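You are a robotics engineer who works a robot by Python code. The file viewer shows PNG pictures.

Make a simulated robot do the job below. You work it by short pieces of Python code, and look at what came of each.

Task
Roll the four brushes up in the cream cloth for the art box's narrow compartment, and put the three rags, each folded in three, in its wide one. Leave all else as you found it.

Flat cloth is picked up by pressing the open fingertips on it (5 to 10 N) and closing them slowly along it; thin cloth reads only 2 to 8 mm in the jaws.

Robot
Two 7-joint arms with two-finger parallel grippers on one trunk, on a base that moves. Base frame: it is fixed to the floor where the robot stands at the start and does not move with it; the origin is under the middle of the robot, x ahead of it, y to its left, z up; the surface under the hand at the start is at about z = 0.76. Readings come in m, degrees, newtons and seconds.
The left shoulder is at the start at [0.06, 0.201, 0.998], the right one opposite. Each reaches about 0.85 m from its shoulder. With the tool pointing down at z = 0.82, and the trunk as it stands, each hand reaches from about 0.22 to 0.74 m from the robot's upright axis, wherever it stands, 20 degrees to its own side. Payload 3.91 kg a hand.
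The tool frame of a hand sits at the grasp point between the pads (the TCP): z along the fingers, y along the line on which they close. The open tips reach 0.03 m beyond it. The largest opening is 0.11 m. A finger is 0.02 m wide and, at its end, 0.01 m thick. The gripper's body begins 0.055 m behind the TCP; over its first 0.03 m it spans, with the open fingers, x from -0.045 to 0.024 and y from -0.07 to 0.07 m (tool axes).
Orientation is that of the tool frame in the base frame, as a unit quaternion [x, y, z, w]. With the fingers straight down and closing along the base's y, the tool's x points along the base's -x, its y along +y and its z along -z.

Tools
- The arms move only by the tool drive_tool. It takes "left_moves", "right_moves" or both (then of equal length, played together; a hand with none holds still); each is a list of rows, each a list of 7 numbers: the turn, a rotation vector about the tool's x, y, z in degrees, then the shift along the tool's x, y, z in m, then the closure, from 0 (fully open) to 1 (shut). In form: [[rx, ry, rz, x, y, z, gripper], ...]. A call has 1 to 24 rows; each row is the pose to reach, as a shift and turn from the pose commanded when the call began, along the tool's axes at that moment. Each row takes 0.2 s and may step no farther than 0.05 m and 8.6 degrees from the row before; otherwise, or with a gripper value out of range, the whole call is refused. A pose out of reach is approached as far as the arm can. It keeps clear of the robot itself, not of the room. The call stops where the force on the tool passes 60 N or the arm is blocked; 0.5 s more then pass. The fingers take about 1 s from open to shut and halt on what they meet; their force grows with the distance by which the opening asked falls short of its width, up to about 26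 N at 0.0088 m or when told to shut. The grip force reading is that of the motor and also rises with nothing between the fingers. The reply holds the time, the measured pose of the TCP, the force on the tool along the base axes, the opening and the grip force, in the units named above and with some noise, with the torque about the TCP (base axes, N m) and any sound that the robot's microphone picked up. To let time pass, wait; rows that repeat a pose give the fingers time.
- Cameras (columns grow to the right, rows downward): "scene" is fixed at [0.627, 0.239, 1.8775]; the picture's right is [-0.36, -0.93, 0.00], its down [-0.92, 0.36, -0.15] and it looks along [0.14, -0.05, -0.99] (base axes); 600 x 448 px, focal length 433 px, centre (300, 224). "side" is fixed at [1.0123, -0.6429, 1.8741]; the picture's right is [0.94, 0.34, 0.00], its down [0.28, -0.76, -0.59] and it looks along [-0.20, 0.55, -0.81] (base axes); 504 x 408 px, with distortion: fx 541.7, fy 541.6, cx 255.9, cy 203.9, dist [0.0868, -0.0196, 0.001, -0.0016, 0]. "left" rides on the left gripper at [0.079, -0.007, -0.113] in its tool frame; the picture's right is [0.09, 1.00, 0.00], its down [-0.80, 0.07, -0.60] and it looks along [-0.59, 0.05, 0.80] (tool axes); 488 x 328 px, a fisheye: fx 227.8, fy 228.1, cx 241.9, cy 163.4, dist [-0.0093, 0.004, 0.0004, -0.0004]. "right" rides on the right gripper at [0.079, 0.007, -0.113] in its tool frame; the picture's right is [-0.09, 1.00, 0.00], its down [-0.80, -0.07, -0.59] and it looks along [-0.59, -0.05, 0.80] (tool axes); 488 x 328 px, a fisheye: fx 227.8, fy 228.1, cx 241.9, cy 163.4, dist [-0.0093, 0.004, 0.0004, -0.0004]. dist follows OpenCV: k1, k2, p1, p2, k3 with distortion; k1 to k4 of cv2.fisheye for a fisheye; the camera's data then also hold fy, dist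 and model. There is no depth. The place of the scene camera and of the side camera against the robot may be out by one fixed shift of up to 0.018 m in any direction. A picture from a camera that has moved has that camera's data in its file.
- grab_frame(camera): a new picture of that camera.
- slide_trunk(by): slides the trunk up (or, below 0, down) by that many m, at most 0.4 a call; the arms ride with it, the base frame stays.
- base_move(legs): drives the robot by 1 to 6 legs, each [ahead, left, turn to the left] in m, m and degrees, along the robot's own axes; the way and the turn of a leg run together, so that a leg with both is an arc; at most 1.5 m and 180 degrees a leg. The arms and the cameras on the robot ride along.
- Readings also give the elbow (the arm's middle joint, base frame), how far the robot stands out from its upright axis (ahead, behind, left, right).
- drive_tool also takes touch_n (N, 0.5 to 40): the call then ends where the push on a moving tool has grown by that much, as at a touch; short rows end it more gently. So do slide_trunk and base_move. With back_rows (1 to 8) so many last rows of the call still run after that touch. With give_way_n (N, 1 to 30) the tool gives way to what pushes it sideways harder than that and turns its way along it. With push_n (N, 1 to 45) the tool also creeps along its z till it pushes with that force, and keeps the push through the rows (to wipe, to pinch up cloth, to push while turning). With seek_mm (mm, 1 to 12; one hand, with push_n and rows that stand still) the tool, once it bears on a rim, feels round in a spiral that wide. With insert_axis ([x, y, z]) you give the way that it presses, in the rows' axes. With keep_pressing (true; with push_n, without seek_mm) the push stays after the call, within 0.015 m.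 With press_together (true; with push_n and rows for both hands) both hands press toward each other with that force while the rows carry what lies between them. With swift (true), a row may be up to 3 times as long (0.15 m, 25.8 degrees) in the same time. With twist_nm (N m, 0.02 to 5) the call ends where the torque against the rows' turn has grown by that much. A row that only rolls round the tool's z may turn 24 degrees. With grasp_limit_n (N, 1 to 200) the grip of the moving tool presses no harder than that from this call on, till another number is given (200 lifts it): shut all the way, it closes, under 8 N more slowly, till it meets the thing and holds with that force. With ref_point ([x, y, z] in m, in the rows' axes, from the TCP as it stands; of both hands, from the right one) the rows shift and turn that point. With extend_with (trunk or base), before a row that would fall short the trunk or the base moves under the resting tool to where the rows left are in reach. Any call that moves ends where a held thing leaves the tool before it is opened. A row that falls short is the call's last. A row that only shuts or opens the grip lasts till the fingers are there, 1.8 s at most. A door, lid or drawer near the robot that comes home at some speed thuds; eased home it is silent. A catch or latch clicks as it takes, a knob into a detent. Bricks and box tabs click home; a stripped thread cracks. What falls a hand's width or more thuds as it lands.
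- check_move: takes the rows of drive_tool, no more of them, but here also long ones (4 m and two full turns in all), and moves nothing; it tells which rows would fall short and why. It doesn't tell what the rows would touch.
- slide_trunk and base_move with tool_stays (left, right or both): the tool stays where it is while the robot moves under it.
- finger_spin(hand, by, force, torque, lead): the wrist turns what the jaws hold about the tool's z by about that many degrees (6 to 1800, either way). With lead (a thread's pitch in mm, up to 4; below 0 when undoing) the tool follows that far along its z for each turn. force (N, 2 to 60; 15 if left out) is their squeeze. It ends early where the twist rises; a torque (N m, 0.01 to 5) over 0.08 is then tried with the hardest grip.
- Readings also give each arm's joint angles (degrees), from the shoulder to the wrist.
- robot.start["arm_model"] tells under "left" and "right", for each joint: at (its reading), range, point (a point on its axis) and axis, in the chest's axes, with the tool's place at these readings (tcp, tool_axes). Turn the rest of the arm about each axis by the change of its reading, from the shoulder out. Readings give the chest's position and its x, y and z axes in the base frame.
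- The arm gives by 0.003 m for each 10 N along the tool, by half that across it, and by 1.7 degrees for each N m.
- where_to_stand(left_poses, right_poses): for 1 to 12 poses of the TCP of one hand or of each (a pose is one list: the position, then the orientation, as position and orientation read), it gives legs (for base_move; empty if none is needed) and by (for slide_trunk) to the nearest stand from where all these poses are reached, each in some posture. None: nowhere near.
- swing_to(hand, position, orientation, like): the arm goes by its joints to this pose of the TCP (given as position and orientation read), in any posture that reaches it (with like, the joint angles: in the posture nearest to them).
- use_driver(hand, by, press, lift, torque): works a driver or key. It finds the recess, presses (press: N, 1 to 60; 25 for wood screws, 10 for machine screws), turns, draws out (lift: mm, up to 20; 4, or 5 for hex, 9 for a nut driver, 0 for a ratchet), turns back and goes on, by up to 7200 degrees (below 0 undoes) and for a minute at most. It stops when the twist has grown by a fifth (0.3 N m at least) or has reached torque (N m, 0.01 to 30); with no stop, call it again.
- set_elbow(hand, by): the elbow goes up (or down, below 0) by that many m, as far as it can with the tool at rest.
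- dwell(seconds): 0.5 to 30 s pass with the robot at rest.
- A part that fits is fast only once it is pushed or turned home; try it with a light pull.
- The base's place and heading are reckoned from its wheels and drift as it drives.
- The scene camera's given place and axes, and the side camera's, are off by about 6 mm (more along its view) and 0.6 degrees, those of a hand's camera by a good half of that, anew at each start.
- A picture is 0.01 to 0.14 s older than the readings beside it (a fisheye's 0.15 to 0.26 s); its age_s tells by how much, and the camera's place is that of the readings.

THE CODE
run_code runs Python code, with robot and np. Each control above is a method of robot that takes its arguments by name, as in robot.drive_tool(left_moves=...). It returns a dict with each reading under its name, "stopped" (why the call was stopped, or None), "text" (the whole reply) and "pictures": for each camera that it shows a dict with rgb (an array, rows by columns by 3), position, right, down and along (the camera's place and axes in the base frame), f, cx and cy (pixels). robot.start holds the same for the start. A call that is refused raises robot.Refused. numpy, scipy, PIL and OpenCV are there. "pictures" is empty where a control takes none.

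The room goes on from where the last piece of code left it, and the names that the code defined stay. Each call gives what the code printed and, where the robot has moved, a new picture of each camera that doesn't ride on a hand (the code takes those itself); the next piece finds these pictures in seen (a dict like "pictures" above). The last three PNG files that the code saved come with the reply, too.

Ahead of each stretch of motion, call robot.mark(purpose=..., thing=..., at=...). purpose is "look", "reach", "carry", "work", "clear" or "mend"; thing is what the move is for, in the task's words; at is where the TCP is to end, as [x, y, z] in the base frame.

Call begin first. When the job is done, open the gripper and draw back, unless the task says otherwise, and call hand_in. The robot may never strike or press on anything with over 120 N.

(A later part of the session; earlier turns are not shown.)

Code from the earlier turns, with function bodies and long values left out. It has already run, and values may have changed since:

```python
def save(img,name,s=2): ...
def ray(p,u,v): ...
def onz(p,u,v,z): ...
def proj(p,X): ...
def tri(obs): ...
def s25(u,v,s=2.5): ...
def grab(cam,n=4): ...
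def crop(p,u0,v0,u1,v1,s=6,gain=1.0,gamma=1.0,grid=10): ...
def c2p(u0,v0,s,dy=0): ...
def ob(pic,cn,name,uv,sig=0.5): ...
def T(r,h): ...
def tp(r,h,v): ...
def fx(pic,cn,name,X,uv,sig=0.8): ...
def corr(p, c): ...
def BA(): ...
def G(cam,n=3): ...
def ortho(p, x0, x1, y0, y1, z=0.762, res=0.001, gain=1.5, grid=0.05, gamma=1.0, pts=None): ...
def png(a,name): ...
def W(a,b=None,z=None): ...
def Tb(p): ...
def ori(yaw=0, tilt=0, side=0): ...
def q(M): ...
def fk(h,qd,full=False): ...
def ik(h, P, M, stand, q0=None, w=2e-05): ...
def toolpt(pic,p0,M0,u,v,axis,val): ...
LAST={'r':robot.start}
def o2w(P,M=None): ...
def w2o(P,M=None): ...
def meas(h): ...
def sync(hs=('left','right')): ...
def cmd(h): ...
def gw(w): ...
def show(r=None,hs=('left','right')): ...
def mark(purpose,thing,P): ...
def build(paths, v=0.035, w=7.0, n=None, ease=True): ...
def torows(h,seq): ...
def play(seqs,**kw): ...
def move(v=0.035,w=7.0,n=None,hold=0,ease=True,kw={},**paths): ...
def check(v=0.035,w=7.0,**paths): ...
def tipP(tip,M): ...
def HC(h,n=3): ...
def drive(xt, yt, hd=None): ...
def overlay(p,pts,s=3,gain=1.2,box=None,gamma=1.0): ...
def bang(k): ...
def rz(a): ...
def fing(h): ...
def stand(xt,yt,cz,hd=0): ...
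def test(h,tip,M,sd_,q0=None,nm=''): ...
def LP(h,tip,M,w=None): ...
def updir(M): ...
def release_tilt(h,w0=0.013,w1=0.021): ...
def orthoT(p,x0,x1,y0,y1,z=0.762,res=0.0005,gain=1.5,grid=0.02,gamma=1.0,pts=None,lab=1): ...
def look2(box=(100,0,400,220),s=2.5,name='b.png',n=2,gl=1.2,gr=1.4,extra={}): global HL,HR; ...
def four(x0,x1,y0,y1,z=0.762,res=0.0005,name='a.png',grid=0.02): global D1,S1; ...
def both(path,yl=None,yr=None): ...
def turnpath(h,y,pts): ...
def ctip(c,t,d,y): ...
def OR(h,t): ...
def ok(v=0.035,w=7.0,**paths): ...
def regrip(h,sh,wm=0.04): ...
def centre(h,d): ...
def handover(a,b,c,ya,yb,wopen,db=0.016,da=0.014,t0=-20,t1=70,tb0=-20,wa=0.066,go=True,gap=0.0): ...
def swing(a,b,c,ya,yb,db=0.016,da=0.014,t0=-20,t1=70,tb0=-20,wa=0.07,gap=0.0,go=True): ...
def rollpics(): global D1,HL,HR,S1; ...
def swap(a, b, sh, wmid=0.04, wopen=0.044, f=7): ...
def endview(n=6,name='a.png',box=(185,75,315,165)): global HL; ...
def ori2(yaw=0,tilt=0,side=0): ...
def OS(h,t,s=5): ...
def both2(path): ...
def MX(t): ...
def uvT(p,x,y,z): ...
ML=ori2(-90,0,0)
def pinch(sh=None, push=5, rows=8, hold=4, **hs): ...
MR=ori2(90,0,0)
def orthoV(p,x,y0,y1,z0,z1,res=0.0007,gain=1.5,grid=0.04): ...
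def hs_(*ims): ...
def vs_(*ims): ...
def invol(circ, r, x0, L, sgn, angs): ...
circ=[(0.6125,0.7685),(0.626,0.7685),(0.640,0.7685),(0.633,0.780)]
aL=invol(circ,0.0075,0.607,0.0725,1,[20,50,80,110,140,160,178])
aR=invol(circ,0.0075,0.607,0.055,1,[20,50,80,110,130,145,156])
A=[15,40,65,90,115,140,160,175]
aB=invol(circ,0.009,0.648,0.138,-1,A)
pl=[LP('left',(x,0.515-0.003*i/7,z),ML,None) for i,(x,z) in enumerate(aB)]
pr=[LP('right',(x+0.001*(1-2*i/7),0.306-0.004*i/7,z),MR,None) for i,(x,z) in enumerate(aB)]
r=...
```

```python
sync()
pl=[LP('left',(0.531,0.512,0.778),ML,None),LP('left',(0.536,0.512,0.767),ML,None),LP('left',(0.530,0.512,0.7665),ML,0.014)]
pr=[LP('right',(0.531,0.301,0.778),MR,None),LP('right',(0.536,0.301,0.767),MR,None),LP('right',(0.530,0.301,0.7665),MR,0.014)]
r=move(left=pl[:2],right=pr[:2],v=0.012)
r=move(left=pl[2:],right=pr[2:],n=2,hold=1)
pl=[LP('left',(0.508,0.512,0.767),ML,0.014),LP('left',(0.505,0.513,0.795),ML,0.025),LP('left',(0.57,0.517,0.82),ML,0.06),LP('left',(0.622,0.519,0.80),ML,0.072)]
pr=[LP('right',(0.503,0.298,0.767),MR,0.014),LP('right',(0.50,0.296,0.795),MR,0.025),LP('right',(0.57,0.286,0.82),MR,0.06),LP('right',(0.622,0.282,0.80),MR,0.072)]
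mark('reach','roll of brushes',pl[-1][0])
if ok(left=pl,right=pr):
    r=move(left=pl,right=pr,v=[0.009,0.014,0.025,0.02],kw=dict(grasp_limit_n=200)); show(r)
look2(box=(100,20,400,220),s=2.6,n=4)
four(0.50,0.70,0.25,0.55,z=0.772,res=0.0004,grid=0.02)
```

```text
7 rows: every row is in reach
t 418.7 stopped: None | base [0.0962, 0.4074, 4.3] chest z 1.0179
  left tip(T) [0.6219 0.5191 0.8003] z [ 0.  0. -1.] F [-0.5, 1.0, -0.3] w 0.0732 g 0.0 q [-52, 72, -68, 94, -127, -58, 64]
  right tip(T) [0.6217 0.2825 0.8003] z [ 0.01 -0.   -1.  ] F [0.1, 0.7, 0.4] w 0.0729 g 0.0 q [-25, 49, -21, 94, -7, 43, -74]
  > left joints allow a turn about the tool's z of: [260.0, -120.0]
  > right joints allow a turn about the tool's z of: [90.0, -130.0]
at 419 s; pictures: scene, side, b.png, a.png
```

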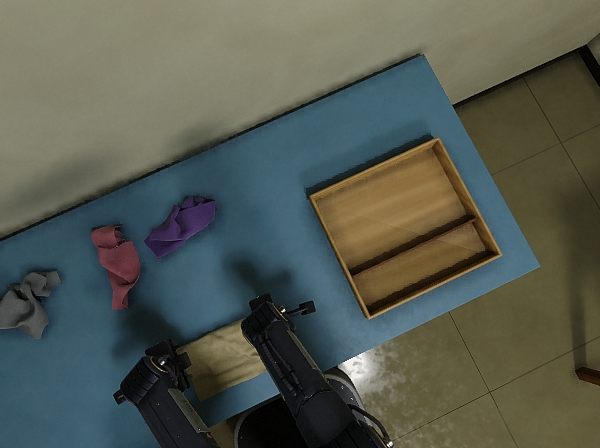

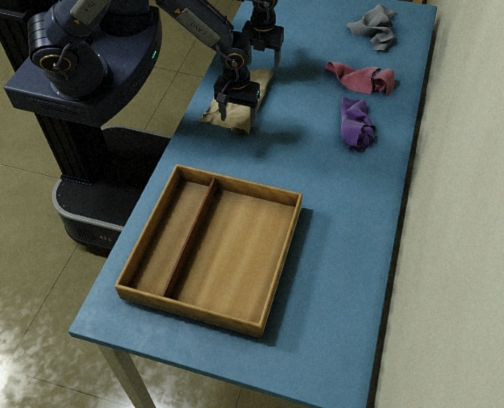

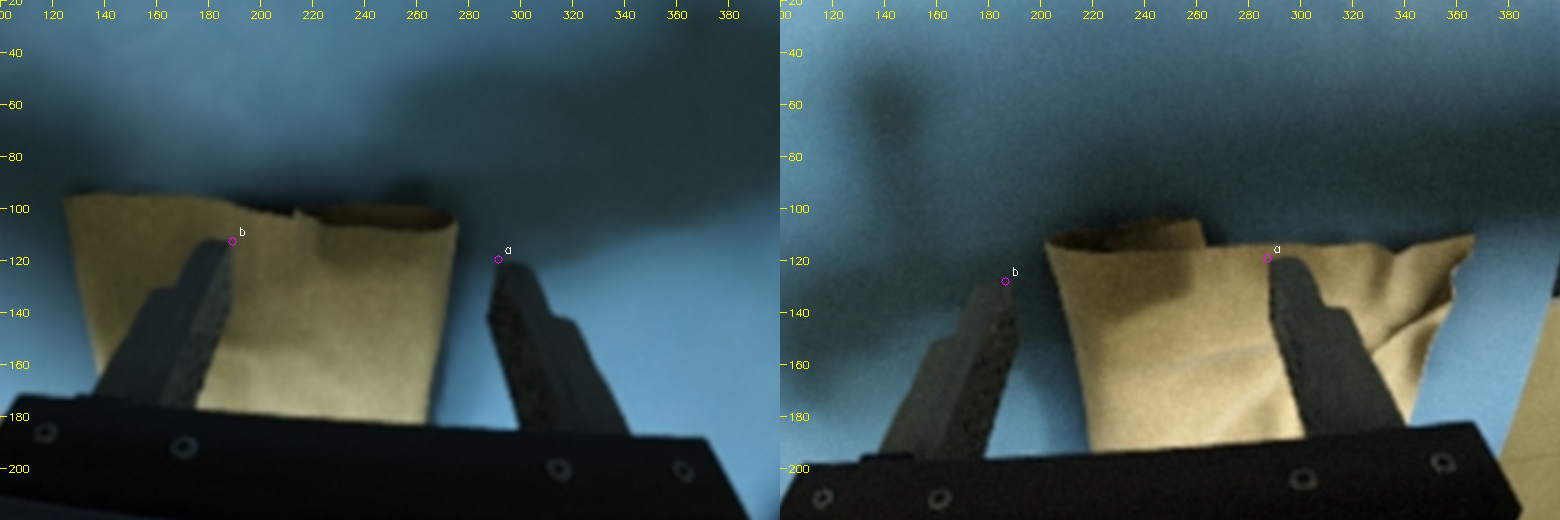

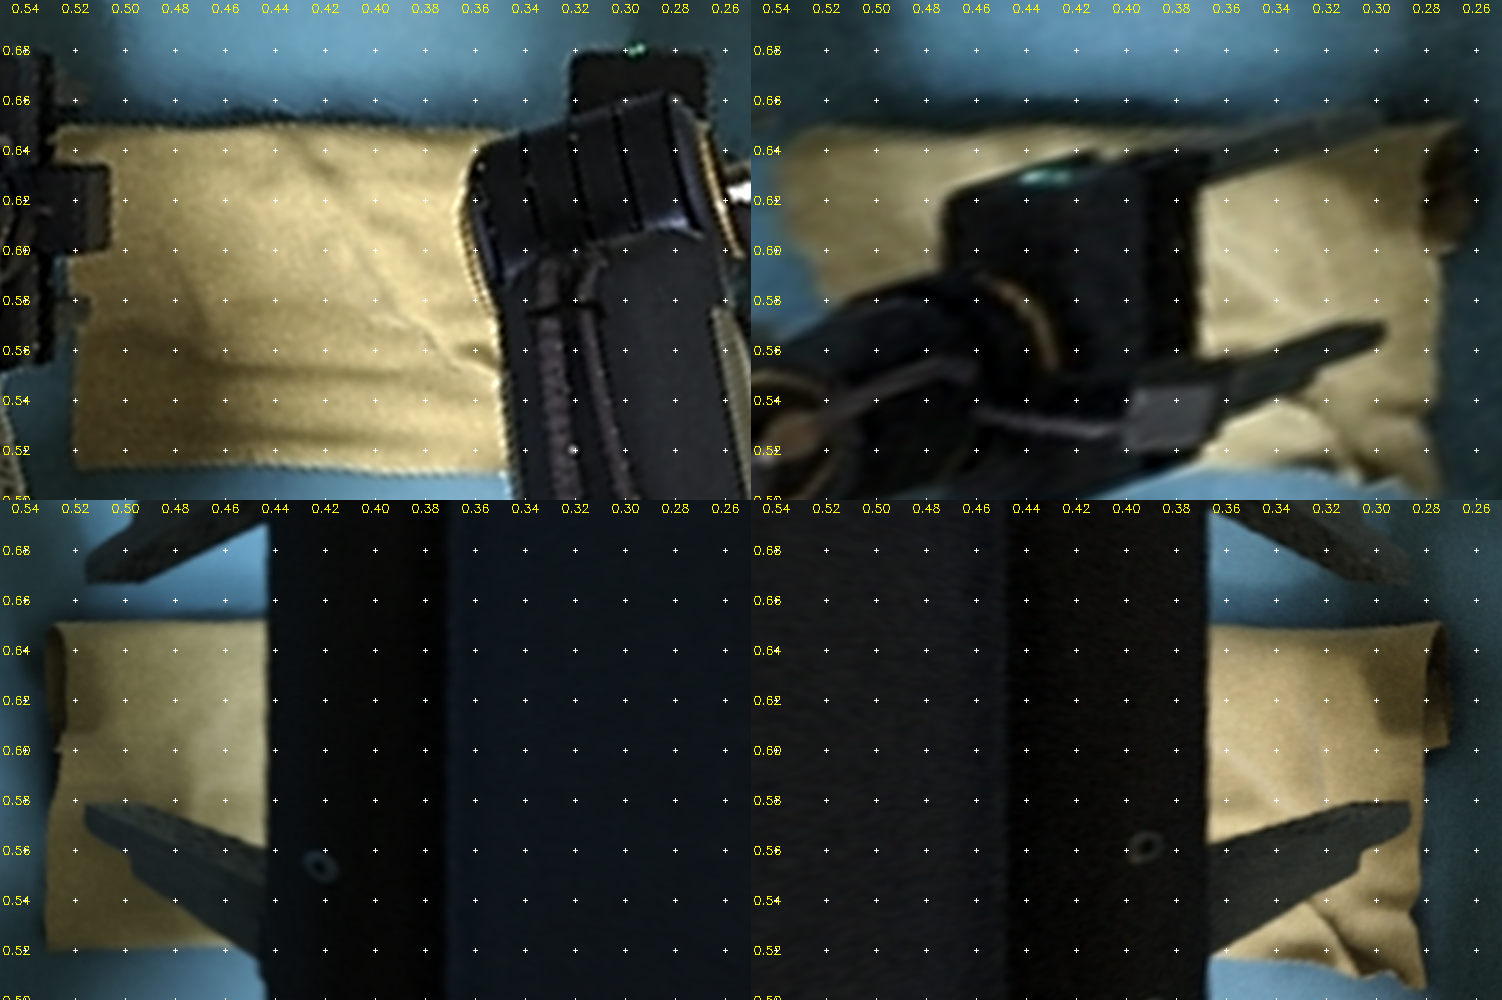

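```python
sync()
r=move(left=[LP('left',(0.6255,0.516,0.775),ML,0.066)],right=[LP('right',(0.6255,0.283,0.775),MR,0.066)],v=0.012)
r=pinch(left=(0.6255,0.516,0.7612),right=(0.6255,0.283,0.7612),sh={'left':(0,-0.004),'right':(0,0.003)},rows=14,hold=2,push=3)
look2(box=(120,30,380,210),s=3,n=3)
four(0.50,0.70,0.25,0.55,z=0.775,res=0.0004,grid=0.02)
```

```text
down {'left': ([0.6255, 0.5155, 0.7612], [0.1, 0.8, 1.3]), 'right': ([0.6258, 0.2833, 0.7613], [0.1, 0.2, 0.7])} None
t 442.1 stopped: None | base [0.0962, 0.4074, 4.3] chest z 1.0179
  left tip(T) [0.6254 0.5119 0.7612] z [-0.  0. -1.] F [0.6, 0.6, 2.3] w 0.0076 g 7.0 q [-49, 76, -65, 92, -124, -54, 63]
  right tip(T) [0.6256 0.2859 0.7612] z [-0.  0. -1.] F [0.2, 0.1, 3.0] w 0.0073 g 8.8 q [-22, 54, -19, 93, -7, 39, -74]
  > left joints allow a turn about the tool's z of: [260.0, -110.0]
  > right joints allow a turn about the tool's z of: [80.0, -130.0]
at 442 s; pictures: scene, side, b.png, a.png
```

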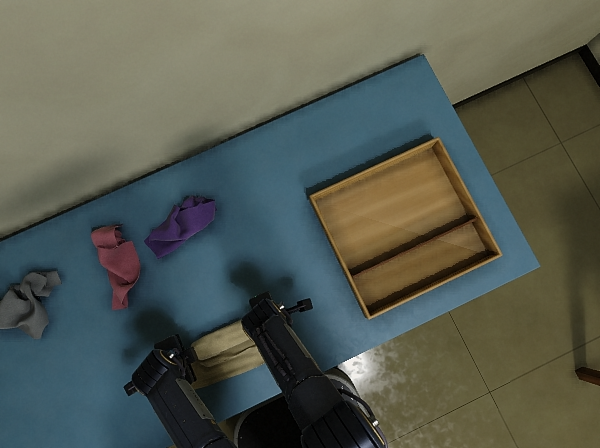

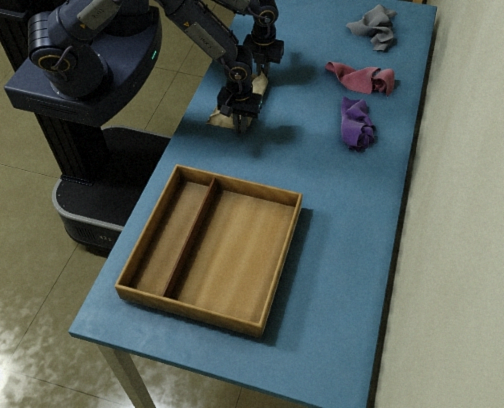

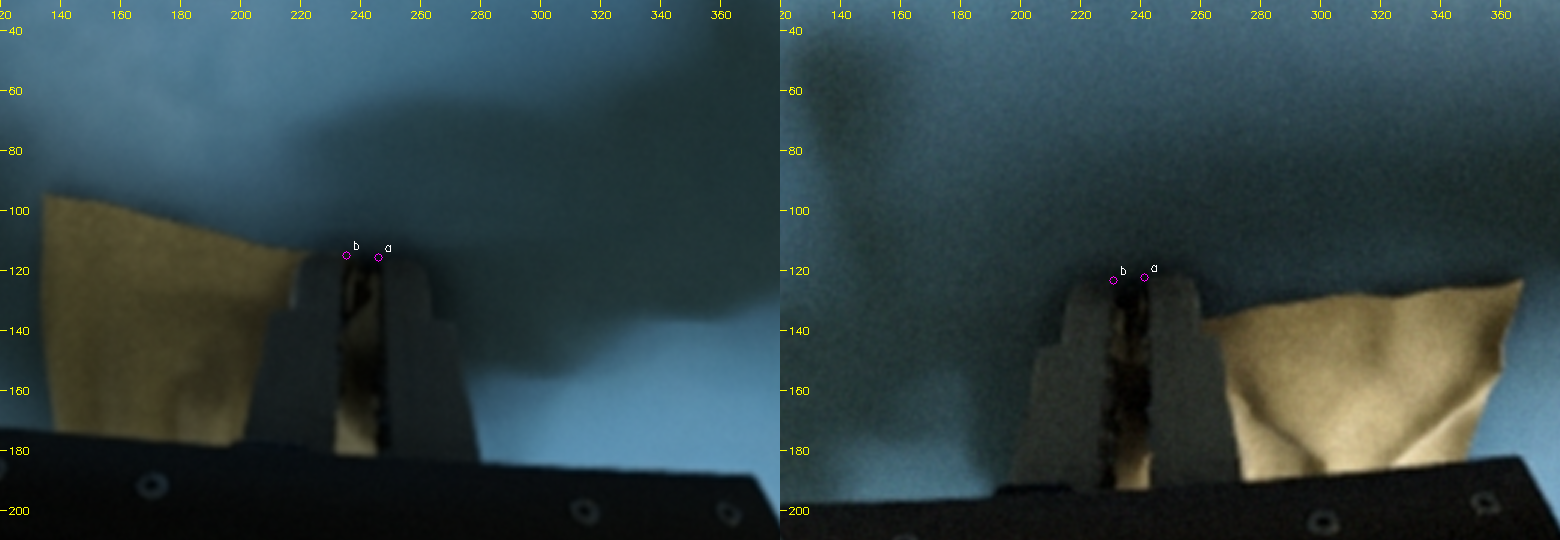

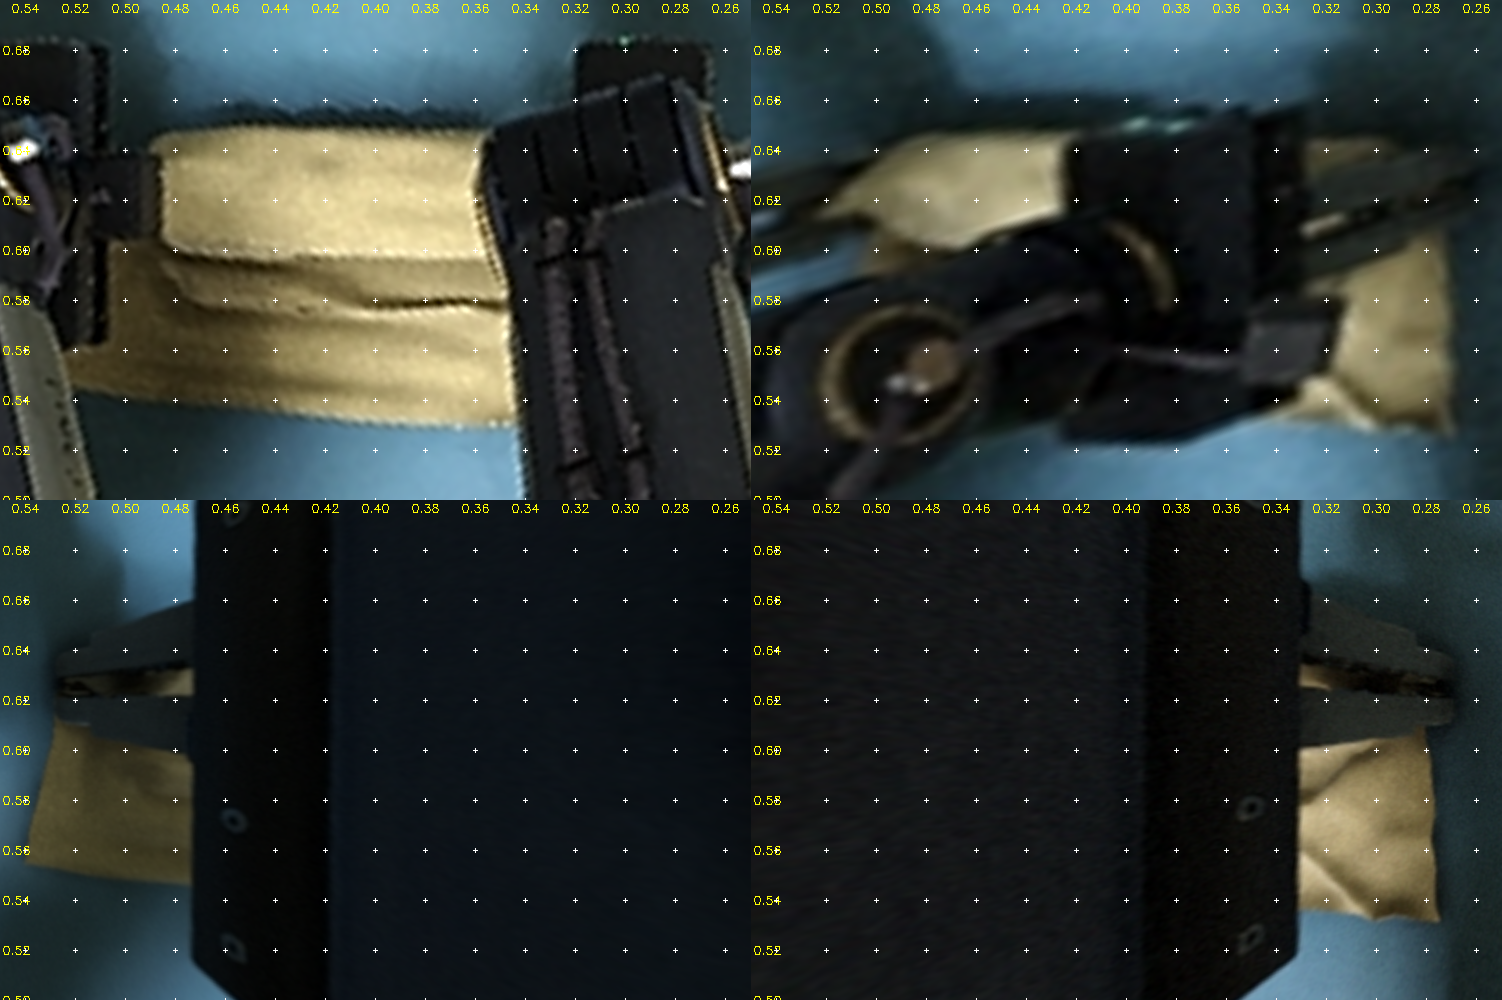

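```python
sync()
mark('carry','roll of brushes',LP('left',(0.6255,0.512,0.80),ML)[0])
r=move(left=[LP('left',(0.6255,0.512,0.795),ML,None)],right=[LP('right',(0.6255,0.286,0.795),MR,None)],v=0.008); show(r)
look2(box=(120,30,380,210),s=3,n=3)
four(0.52,0.68,0.25,0.55,z=0.80,res=0.0004,grid=0.02)
```

```text
t 443.7 stopped: None | base [0.0962, 0.4074, 4.3] chest z 1.0179
  left tip(T) [0.6258 0.5112 0.7937] z [ 0.01  0.01 -1.  ] F [-0.3, 1.1, -0.3] w 0.0076 g 6.9 q [-52, 74, -68, 93, -126, -57, 65]
  right tip(T) [0.6258 0.286  0.7938] z [ 0. -0. -1.] F [0.4, 0.5, -0.3] w 0.0073 g 8.7 q [-24, 50, -19, 93, -8, 43, -73]
  > left joints allow a turn about the tool's z of: [260.0, -110.0]
  > right joints allow a turn about the tool's z of: [80.0, -130.0]
at 444 s; pictures: scene, side, b.png, a.png
```

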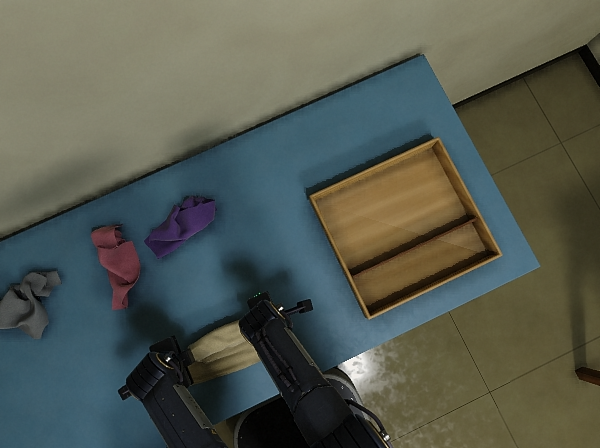

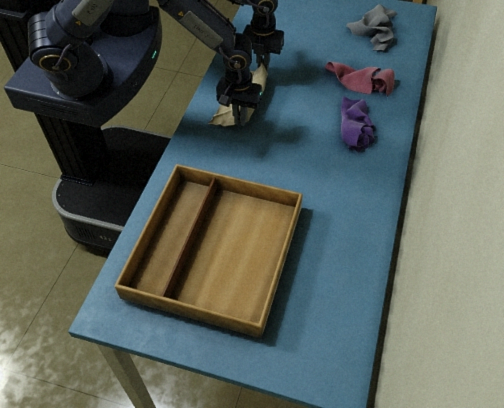

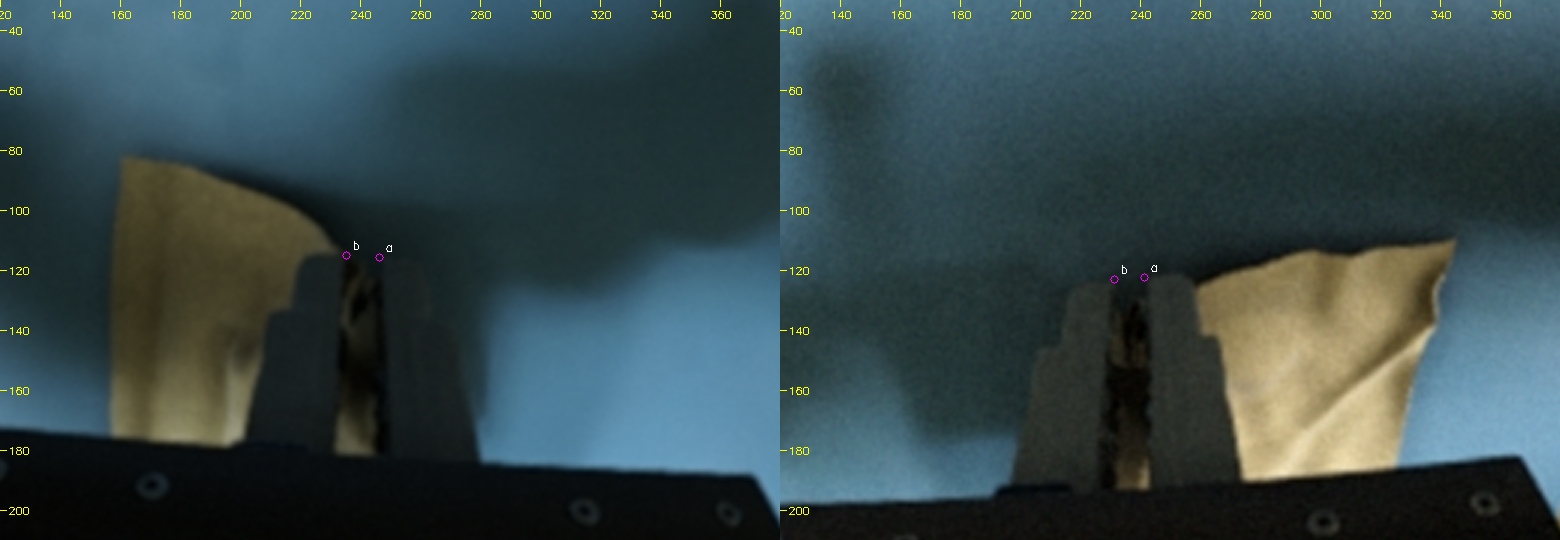

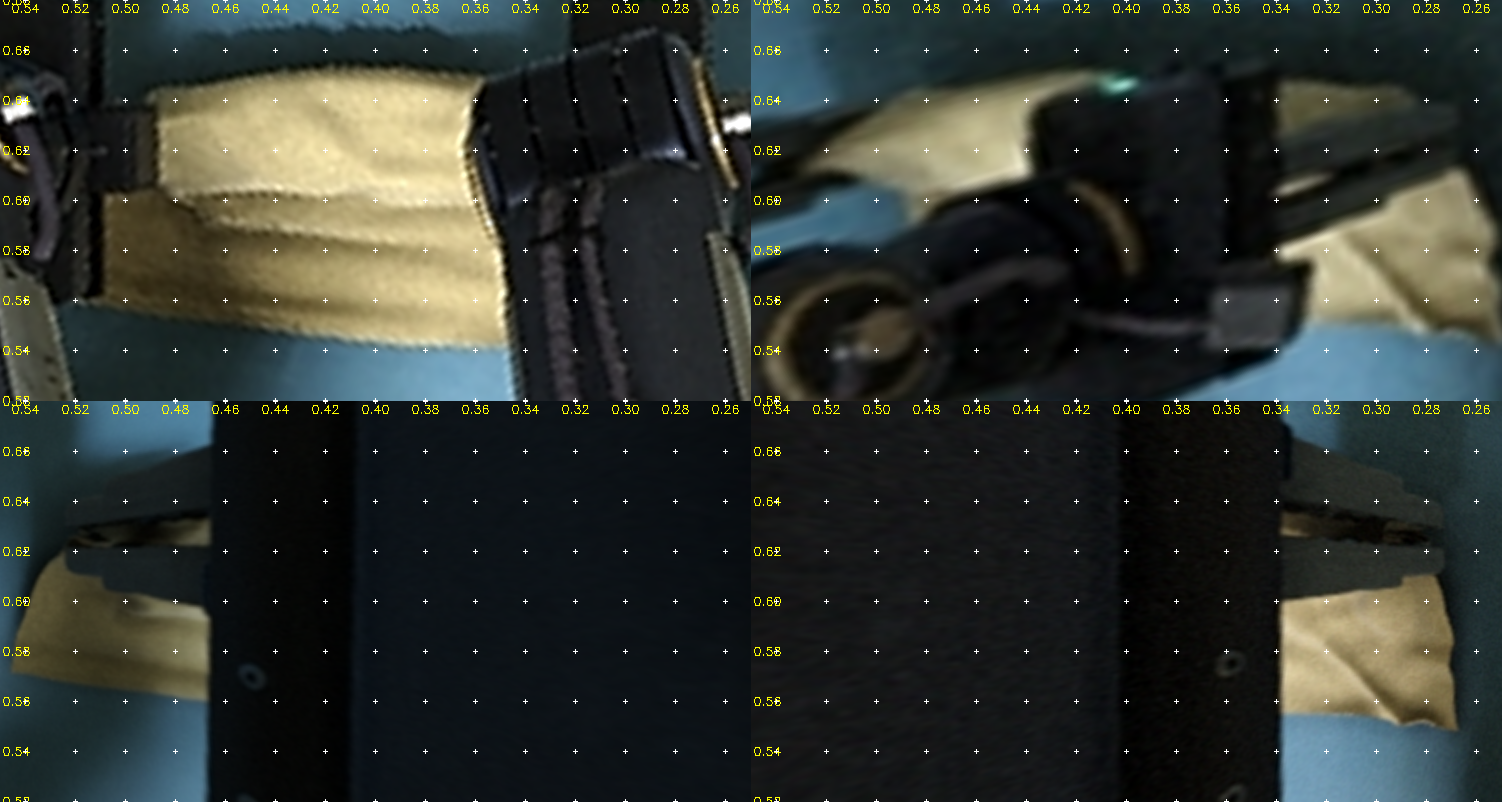

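```python
ql,qr=LAST['r']['left_joint angles'],LAST['r']['right_joint angles']
for yb in (0.20,0.12,0.05):
    sd=stand(0.122,yb,1.018); print('base y',yb)
    test('left',(0.568,0.013,0.77),ML,sd,ql); test('right',(0.568,-0.213,0.77),MR,sd,qr)
    test('left',(0.63,0.013,0.90),ML,sd,ql); test('right',(0.63,-0.213,0.90),MR,sd,qr)
    test('left',(0.78,0.013,0.78),ML,sd,ql); test('right',(0.78,-0.213,0.78),MR,sd,qr)
print(LAST['r']['text'][-600:])
```

```text
base y 0.2
 left [ -71.   91.  -61.   65. -124.  -68.  107.] err 0.0 elbow [0.29 0.1  1.12] wrist [0.57 0.01 1.  ]
 right [  14.   39.  -19.   95.   -9.   39. -111.] err 0.0 elbow [ 0.39 -0.14  1.25] wrist [ 0.57 -0.21  1.  ]
 left [ -61.   84.  -68.   43. -129.  -87.  113.] err 0.0 elbow [0.34 0.14 1.15] wrist [0.63 0.01 1.14]
 right [   5.   34.  -23.   77.   -7.   63. -111.] err 0.0 elbow [ 0.37 -0.11  1.28] wrist [ 0.63 -0.21  1.14]
 left [ -33.  100.  -68.    5. -128.  -79.  121.] err 0.0451 elbow [0.46 0.21 1.02] wrist [0.78 0.01 1.02]
 right [  15.   73.  -16.   24.   -4.   77. -108.] err 0.0001 elbow [ 0.49 -0.12  1.08] wrist [ 0.78 -0.21  1.02]
base y 0.12
 left [ -70.   85.  -61.   81. -123.  -62.   94.] err 0.0 elbow [0.29 0.03 1.15] wrist [0.57 0.01 1.  ]
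 right [   3.   39.  -20.  102.  -11.   35. -100.] err 0.0 elbow [ 0.39 -0.18  1.26] wrist [ 0.57 -0.21  1.  ]
 left [ -64.   78.  -70.   62. -130.  -81.  100.] err 0.0 elbow [0.33 0.06 1.18] wrist [0.63 0.01 1.14]
 right [  -5.   33.  -23.   84.   -8.   60. -100.] err 0.0 elbow [ 0.36 -0.16  1.29] wrist [ 0.63 -0.21  1.14]
 left [ -28.   99.  -69.    5. -128.  -85.  115.] err 0.017 elbow [0.48 0.16 1.03] wrist [0.78 0.01 1.02]
 right [   7.   68.  -16.   39.   -5.   70. -101.] err 0.0 elbow [ 0.49 -0.16  1.12] wrist [ 0.78 -0.21  1.02]
base y 0.05
 left [ -67.   81.  -61.   91. -122.  -57.   83.] err 0.0 elbow [ 0.31 -0.02  1.17] wrist [0.57 0.01 1.  ]
 right [ -7.  41. -21. 106. -12.  33. -89.] err 0.0 elbow [ 0.4  -0.21  1.27] wrist [ 0.57 -0.21  1.  ]
 left [ -63.   74.  -72.   73. -132.  -77.   89.] err 0.0 elbow [0.33 0.01 1.21] wrist [0.63 0.01 1.14]
 right [-13.  34. -22.  88.  -9.  59. -91.] err 0.0 elbow [ 0.36 -0.21  1.3 ] wrist [ 0.63 -0.21  1.14]
 left [ -27.   95.  -69.   15. -129.  -85.  106.] err 0.0001 elbow [0.48 0.1  1.04] wrist [0.78 0.01 1.02]
 right [ -0.  68. -16.  44.  -5.  67. -94.] err 0.0 elbow [ 0.49 -0.19  1.14] wrist [ 0.78 -0.21  1.02]
]
right_ft_force: [0.4, 0.5, -0.3]
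right_moment: [-0.07, 0.07, -0.01]
right_width: 0.0073
right_gripper_force: 8.7
right_joint angles: [-24.1, 49.8, -19.4, 93.1, -7.6, 42.6, -73.3]
right_elbow: [0.403, 0.254, 1.259]
left joints allow a turn about the tool's z of: [260.0, -110.0]
right joints allow a turn about the tool's z of: [80.0, -130.0]
trunk travel left (down, up): [-0.462, 0.128]
robot x, y, heading: [0.0962, 0.4074, 4.3]
stands out: [0.56, 0.29, 0.3, 0.29]
chest position: [0.0979, 0.4086, 1.0179]
chest axes: [[0.9973, 0.0731, -0.0024], [-0.0731, 0.9973, 0.0004], [0.0024, -0.0002, 1.0]]
at 444 s; pictures: none, as the robot has not moved
```

```python
sync()
mark('carry','roll of brushes',LP('left',(0.568,0.012,0.775),ML)[0])
r=move(left=[LP('left',(0.63,0.5105,0.905),ML,None)],right=[LP('right',(0.63,0.2868,0.905),MR,None)],v=0.016); show(r)
if not r['stopped']:
    r=drive(0.122,0.12); show(r)
    tl=Tb(cmd('left')[0]+0.03*cmd('left')[1][:,2]); tr=Tb(cmd('right')[0]+0.03*cmd('right')[1][:,2]); sp=np.linalg.norm(tl-tr); print('spacing',sp)
    pl=[LP('left',(0.63,-0.10+sp/2,0.905),ML,None)]; pr=[LP('right',(0.63,-0.10-sp/2,0.905),MR,None)]
    if not r['stopped'] and ok(left=pl,right=pr):
        r=move(left=pl,right=pr,v=0.016); show(r)
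look2(box=(60,0,440,220),s=2,n=3)
four(0.50,0.70,-0.30,0.10,z=0.8175,res=0.00055,grid=0.02)
```

```text
t 445.8 stopped: None | base [0.0962, 0.4074, 4.3] chest z 1.0179
  left tip(T) [0.6302 0.511  0.9054] z [ 0. -0. -1.] F [0.3, 0.9, -0.2] w 0.0073 g 7.3 q [-57, 65, -77, 87, -135, -71, 70]
  right tip(T) [0.6297 0.2863 0.9049] z [ 0. -0. -1.] F [0.6, 0.2, -0.1] w 0.0073 g 8.5 q [-28, 39, -19, 88, -9, 59, -72]
  > left joints allow a turn about the tool's z of: [260.0, -110.0]
  > right joints allow a turn about the tool's z of: [130.0, -120.0]
t 464.8 stopped: None | base [0.1148, 0.1276, 3.6] chest z 1.0179
  left tip(T) [0.6289 0.2268 0.9053] z [ 0. -0. -1.] F [0.2, 0.3, -0.3] w 0.0073 g 6.8 q [-57, 65, -77, 87, -135, -71, 70]
  right tip(T) [0.6277 0.0023 0.9048] z [ 0. -0. -1.] F [0.5, -0.2, 0.0] w 0.0073 g 8.1 q [-28, 39, -19, 88, -9, 59, -72]
spacing 0.22453761578529277
8 rows: every row is in reach
t 468.9 stopped: None | base [0.1148, 0.1277, 3.6] chest z 1.018
  left tip(T) [0.6306 0.0125 0.9055] z [ 0. -0. -1.] F [0.4, 0.9, -0.1] w 0.0073 g 6.8 q [-65, 78, -71, 62, -130, -82, 100]
  right tip(T) [ 0.6304 -0.2122  0.9049] z [ 0.  0. -1.] F [0.4, 0.2, 0.1] w 0.0073 g 8.9 q [-5, 32, -22, 85, -9, 61, -100]
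  > left joints allow a turn about the tool's z of: [280.0, -80.0]
  > right joints allow a turn about the tool's z of: [200.0, -80.0]
at 469 s; pictures: scene, side, b.png, a.png
```

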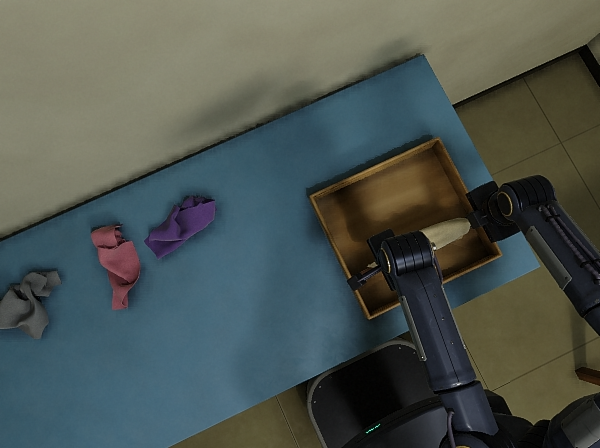

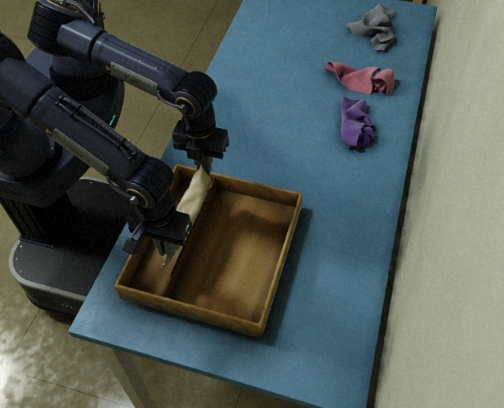

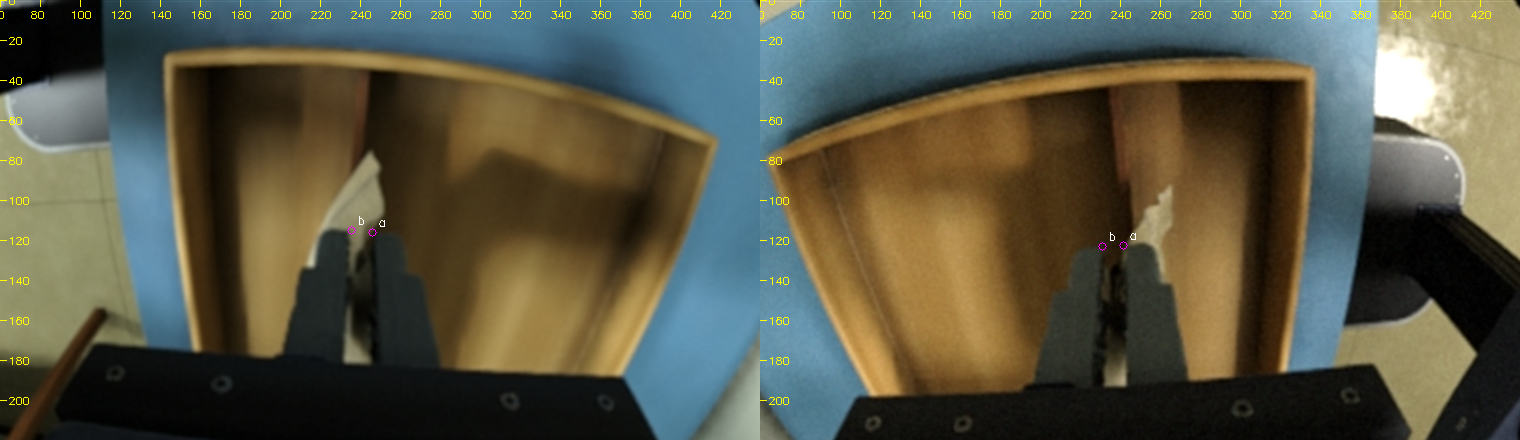

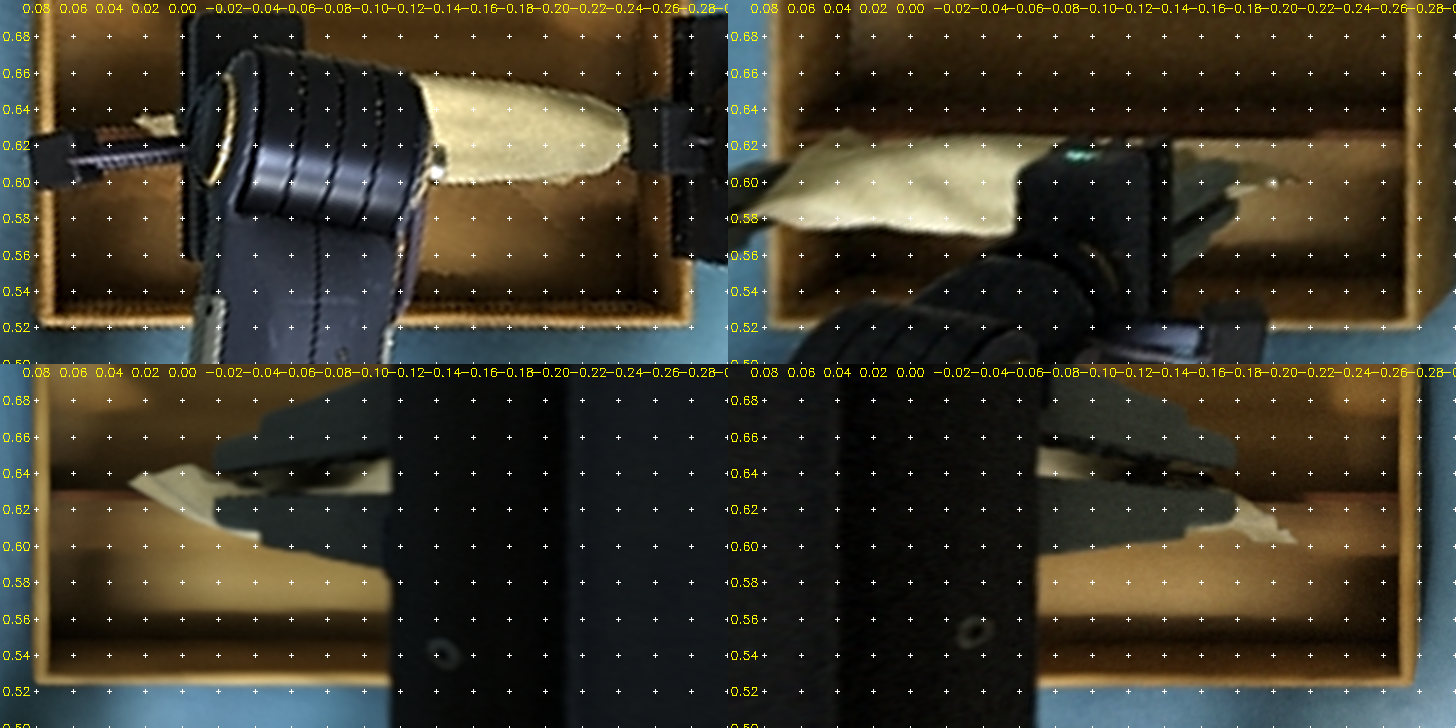

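```python
sync()
prof=[(0.619,0.865),(0.597,0.838),(0.578,0.812),(0.568,0.790),(0.566,0.778)]
pl=[LP('left',(x,0.0122,z),ML,None) for x,z in prof]; pr=[LP('right',(x,-0.2122,z),MR,None) for x,z in prof]
if ok(left=pl,right=pr):
    r=move(left=pl,right=pr,v=0.009); show(r)
look2(box=(120,20,380,210),s=3,n=3)
four(0.51,0.66,-0.29,0.09,z=0.78,res=0.0005,grid=0.02)
```

```text
6 rows: every row is in reach
t 473.4 stopped: None | base [0.1148, 0.1277, 3.6] chest z 1.018
  left tip(T) [0.5649 0.0126 0.7782] z [-0.  0. -1.] F [0.0, 0.8, 0.3] w 0.0073 g 7.4 q [-72, 86, -63, 82, -121, -64, 93]
  right tip(T) [ 0.5653 -0.2115  0.7788] z [ 0.  0. -1.] F [0.6, 0.2, 0.4] w 0.0073 g 8.8 q [1, 37, -22, 104, -10, 35, -100]
  > left joints allow a turn about the tool's z of: [290.0, -80.0]
  > right joints allow a turn about the tool's z of: [120.0, -100.0]
at 473 s; pictures: scene, side, b.png, a.png
```

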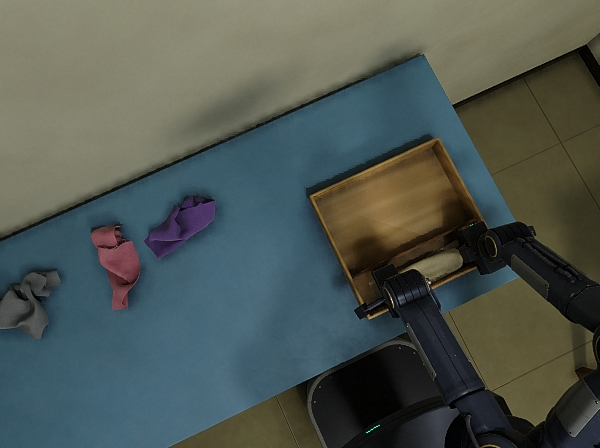

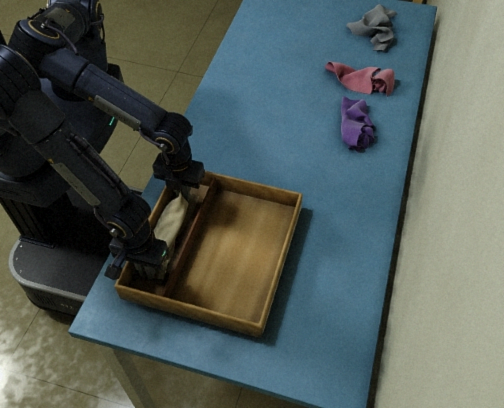

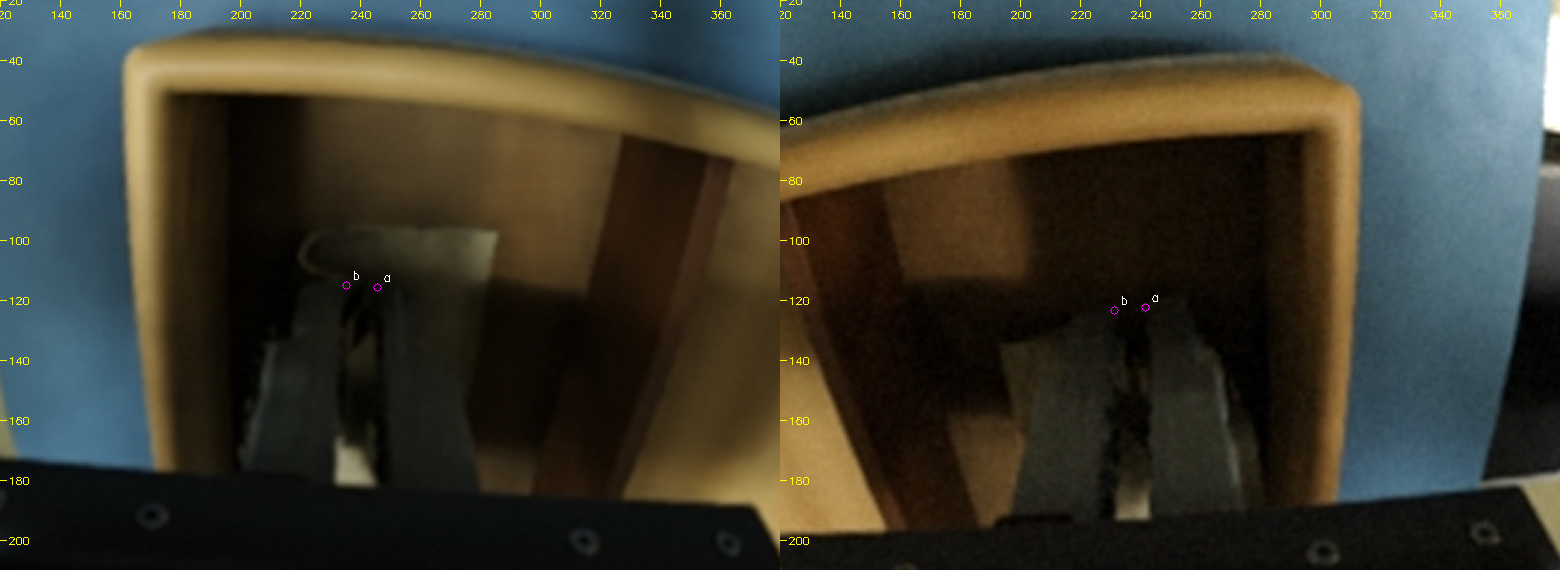

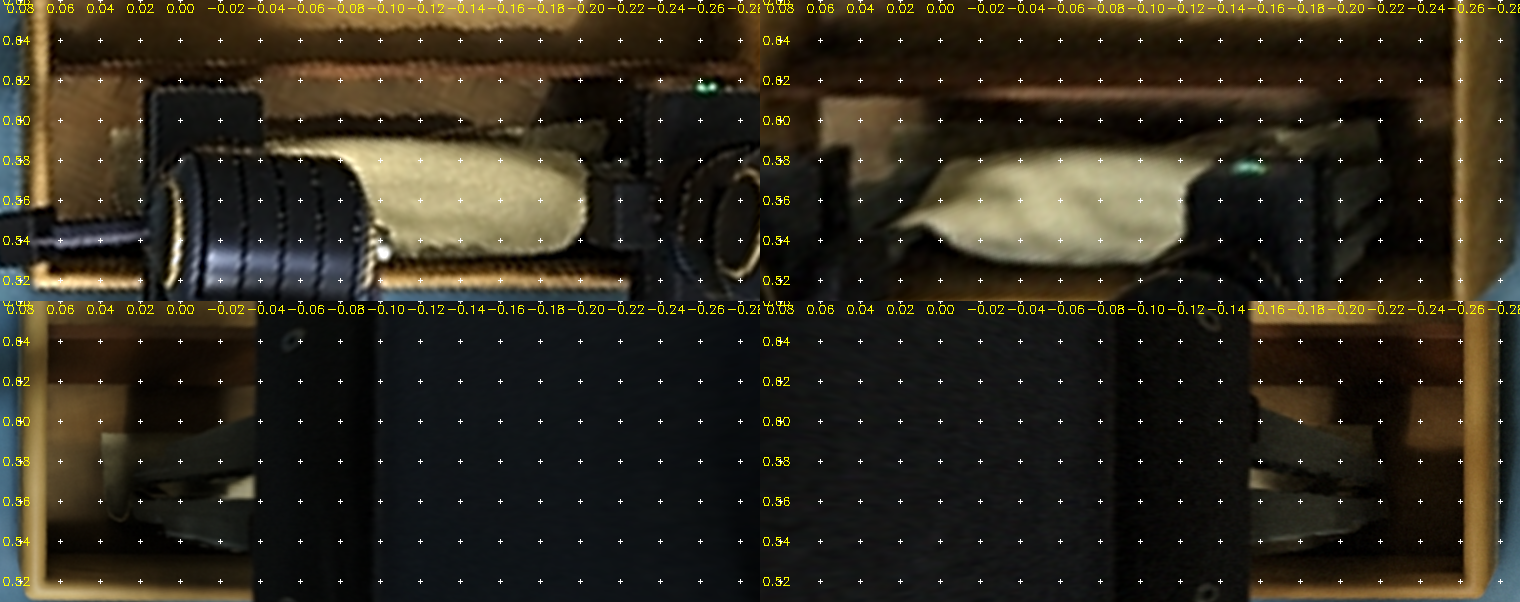

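```python
sync()
r=move(left=[LP('left',(0.574,0.0122,0.7725),ML,None)],right=[LP('right',(0.574,-0.2122,0.7725),MR,None)],n=4); show(r)
mark('clear','roll of brushes',LP('left',(0.574,0.03,0.86),ML)[0])
r=move(left=[LP('left',(0.576,0.0122,0.774),ML,0.034)],right=[LP('right',(0.576,-0.2122,0.774),MR,0.034)],n=2,ease=False)
pl=[LP('left',(0.576,0.018,0.80),ML,0.036),LP('left',(0.578,0.045,0.85),ML,0.036)]
pr=[LP('right',(0.576,-0.218,0.80),MR,0.036),LP('right',(0.578,-0.245,0.85),MR,0.036)]
r=move(left=pl,right=pr,v=[0.01,0.018]); show(r)
look2(box=(120,20,380,210),s=3,n=5,gl=1.8,gr=2)
four(0.51,0.66,-0.29,0.09,z=0.78,res=0.0005,grid=0.02)
```

```text
t 475.1 stopped: None | base [0.1148, 0.1277, 3.6] chest z 1.018
  left tip(T) [0.5744 0.0123 0.7721] z [-0.  0. -1.] F [-0.2, 0.7, 0.5] w 0.0073 g 6.9 q [-70, 86, -63, 80, -121, -64, 94]
  right tip(T) [ 0.5744 -0.2128  0.7723] z [-0.01 -0.01 -1.  ] F [0.1, 0.1, 0.6] w 0.0073 g 8.1 q [2, 39, -22, 101, -10, 36, -100]
  > left joints allow a turn about the tool's z of: [290.0, -80.0]
  > right joints allow a turn about the tool's z of: [110.0, -100.0]
t 477.9 stopped: None | base [0.1148, 0.1277, 3.6] chest z 1.0179
  left tip(T) [0.5774 0.0455 0.8497] z [ 0. -0. -1.] F [0.1, 0.5, 0.1] w 0.0343 g 0.2 q [-72, 78, -69, 84, -126, -70, 91]
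  right tip(T) [ 0.5784 -0.2457  0.8504] z [-0. -0. -1.] F [0.5, 0.2, 0.1] w 0.0343 g 0.0 q [1, 30, -23, 96, -10, 49, -105]
  > left joints allow a turn about the tool's z of: [280.0, -80.0]
  > right joints allow a turn about the tool's z of: [220.0, -80.0]
at 478 s; pictures: scene, side, b.png, a.png
```

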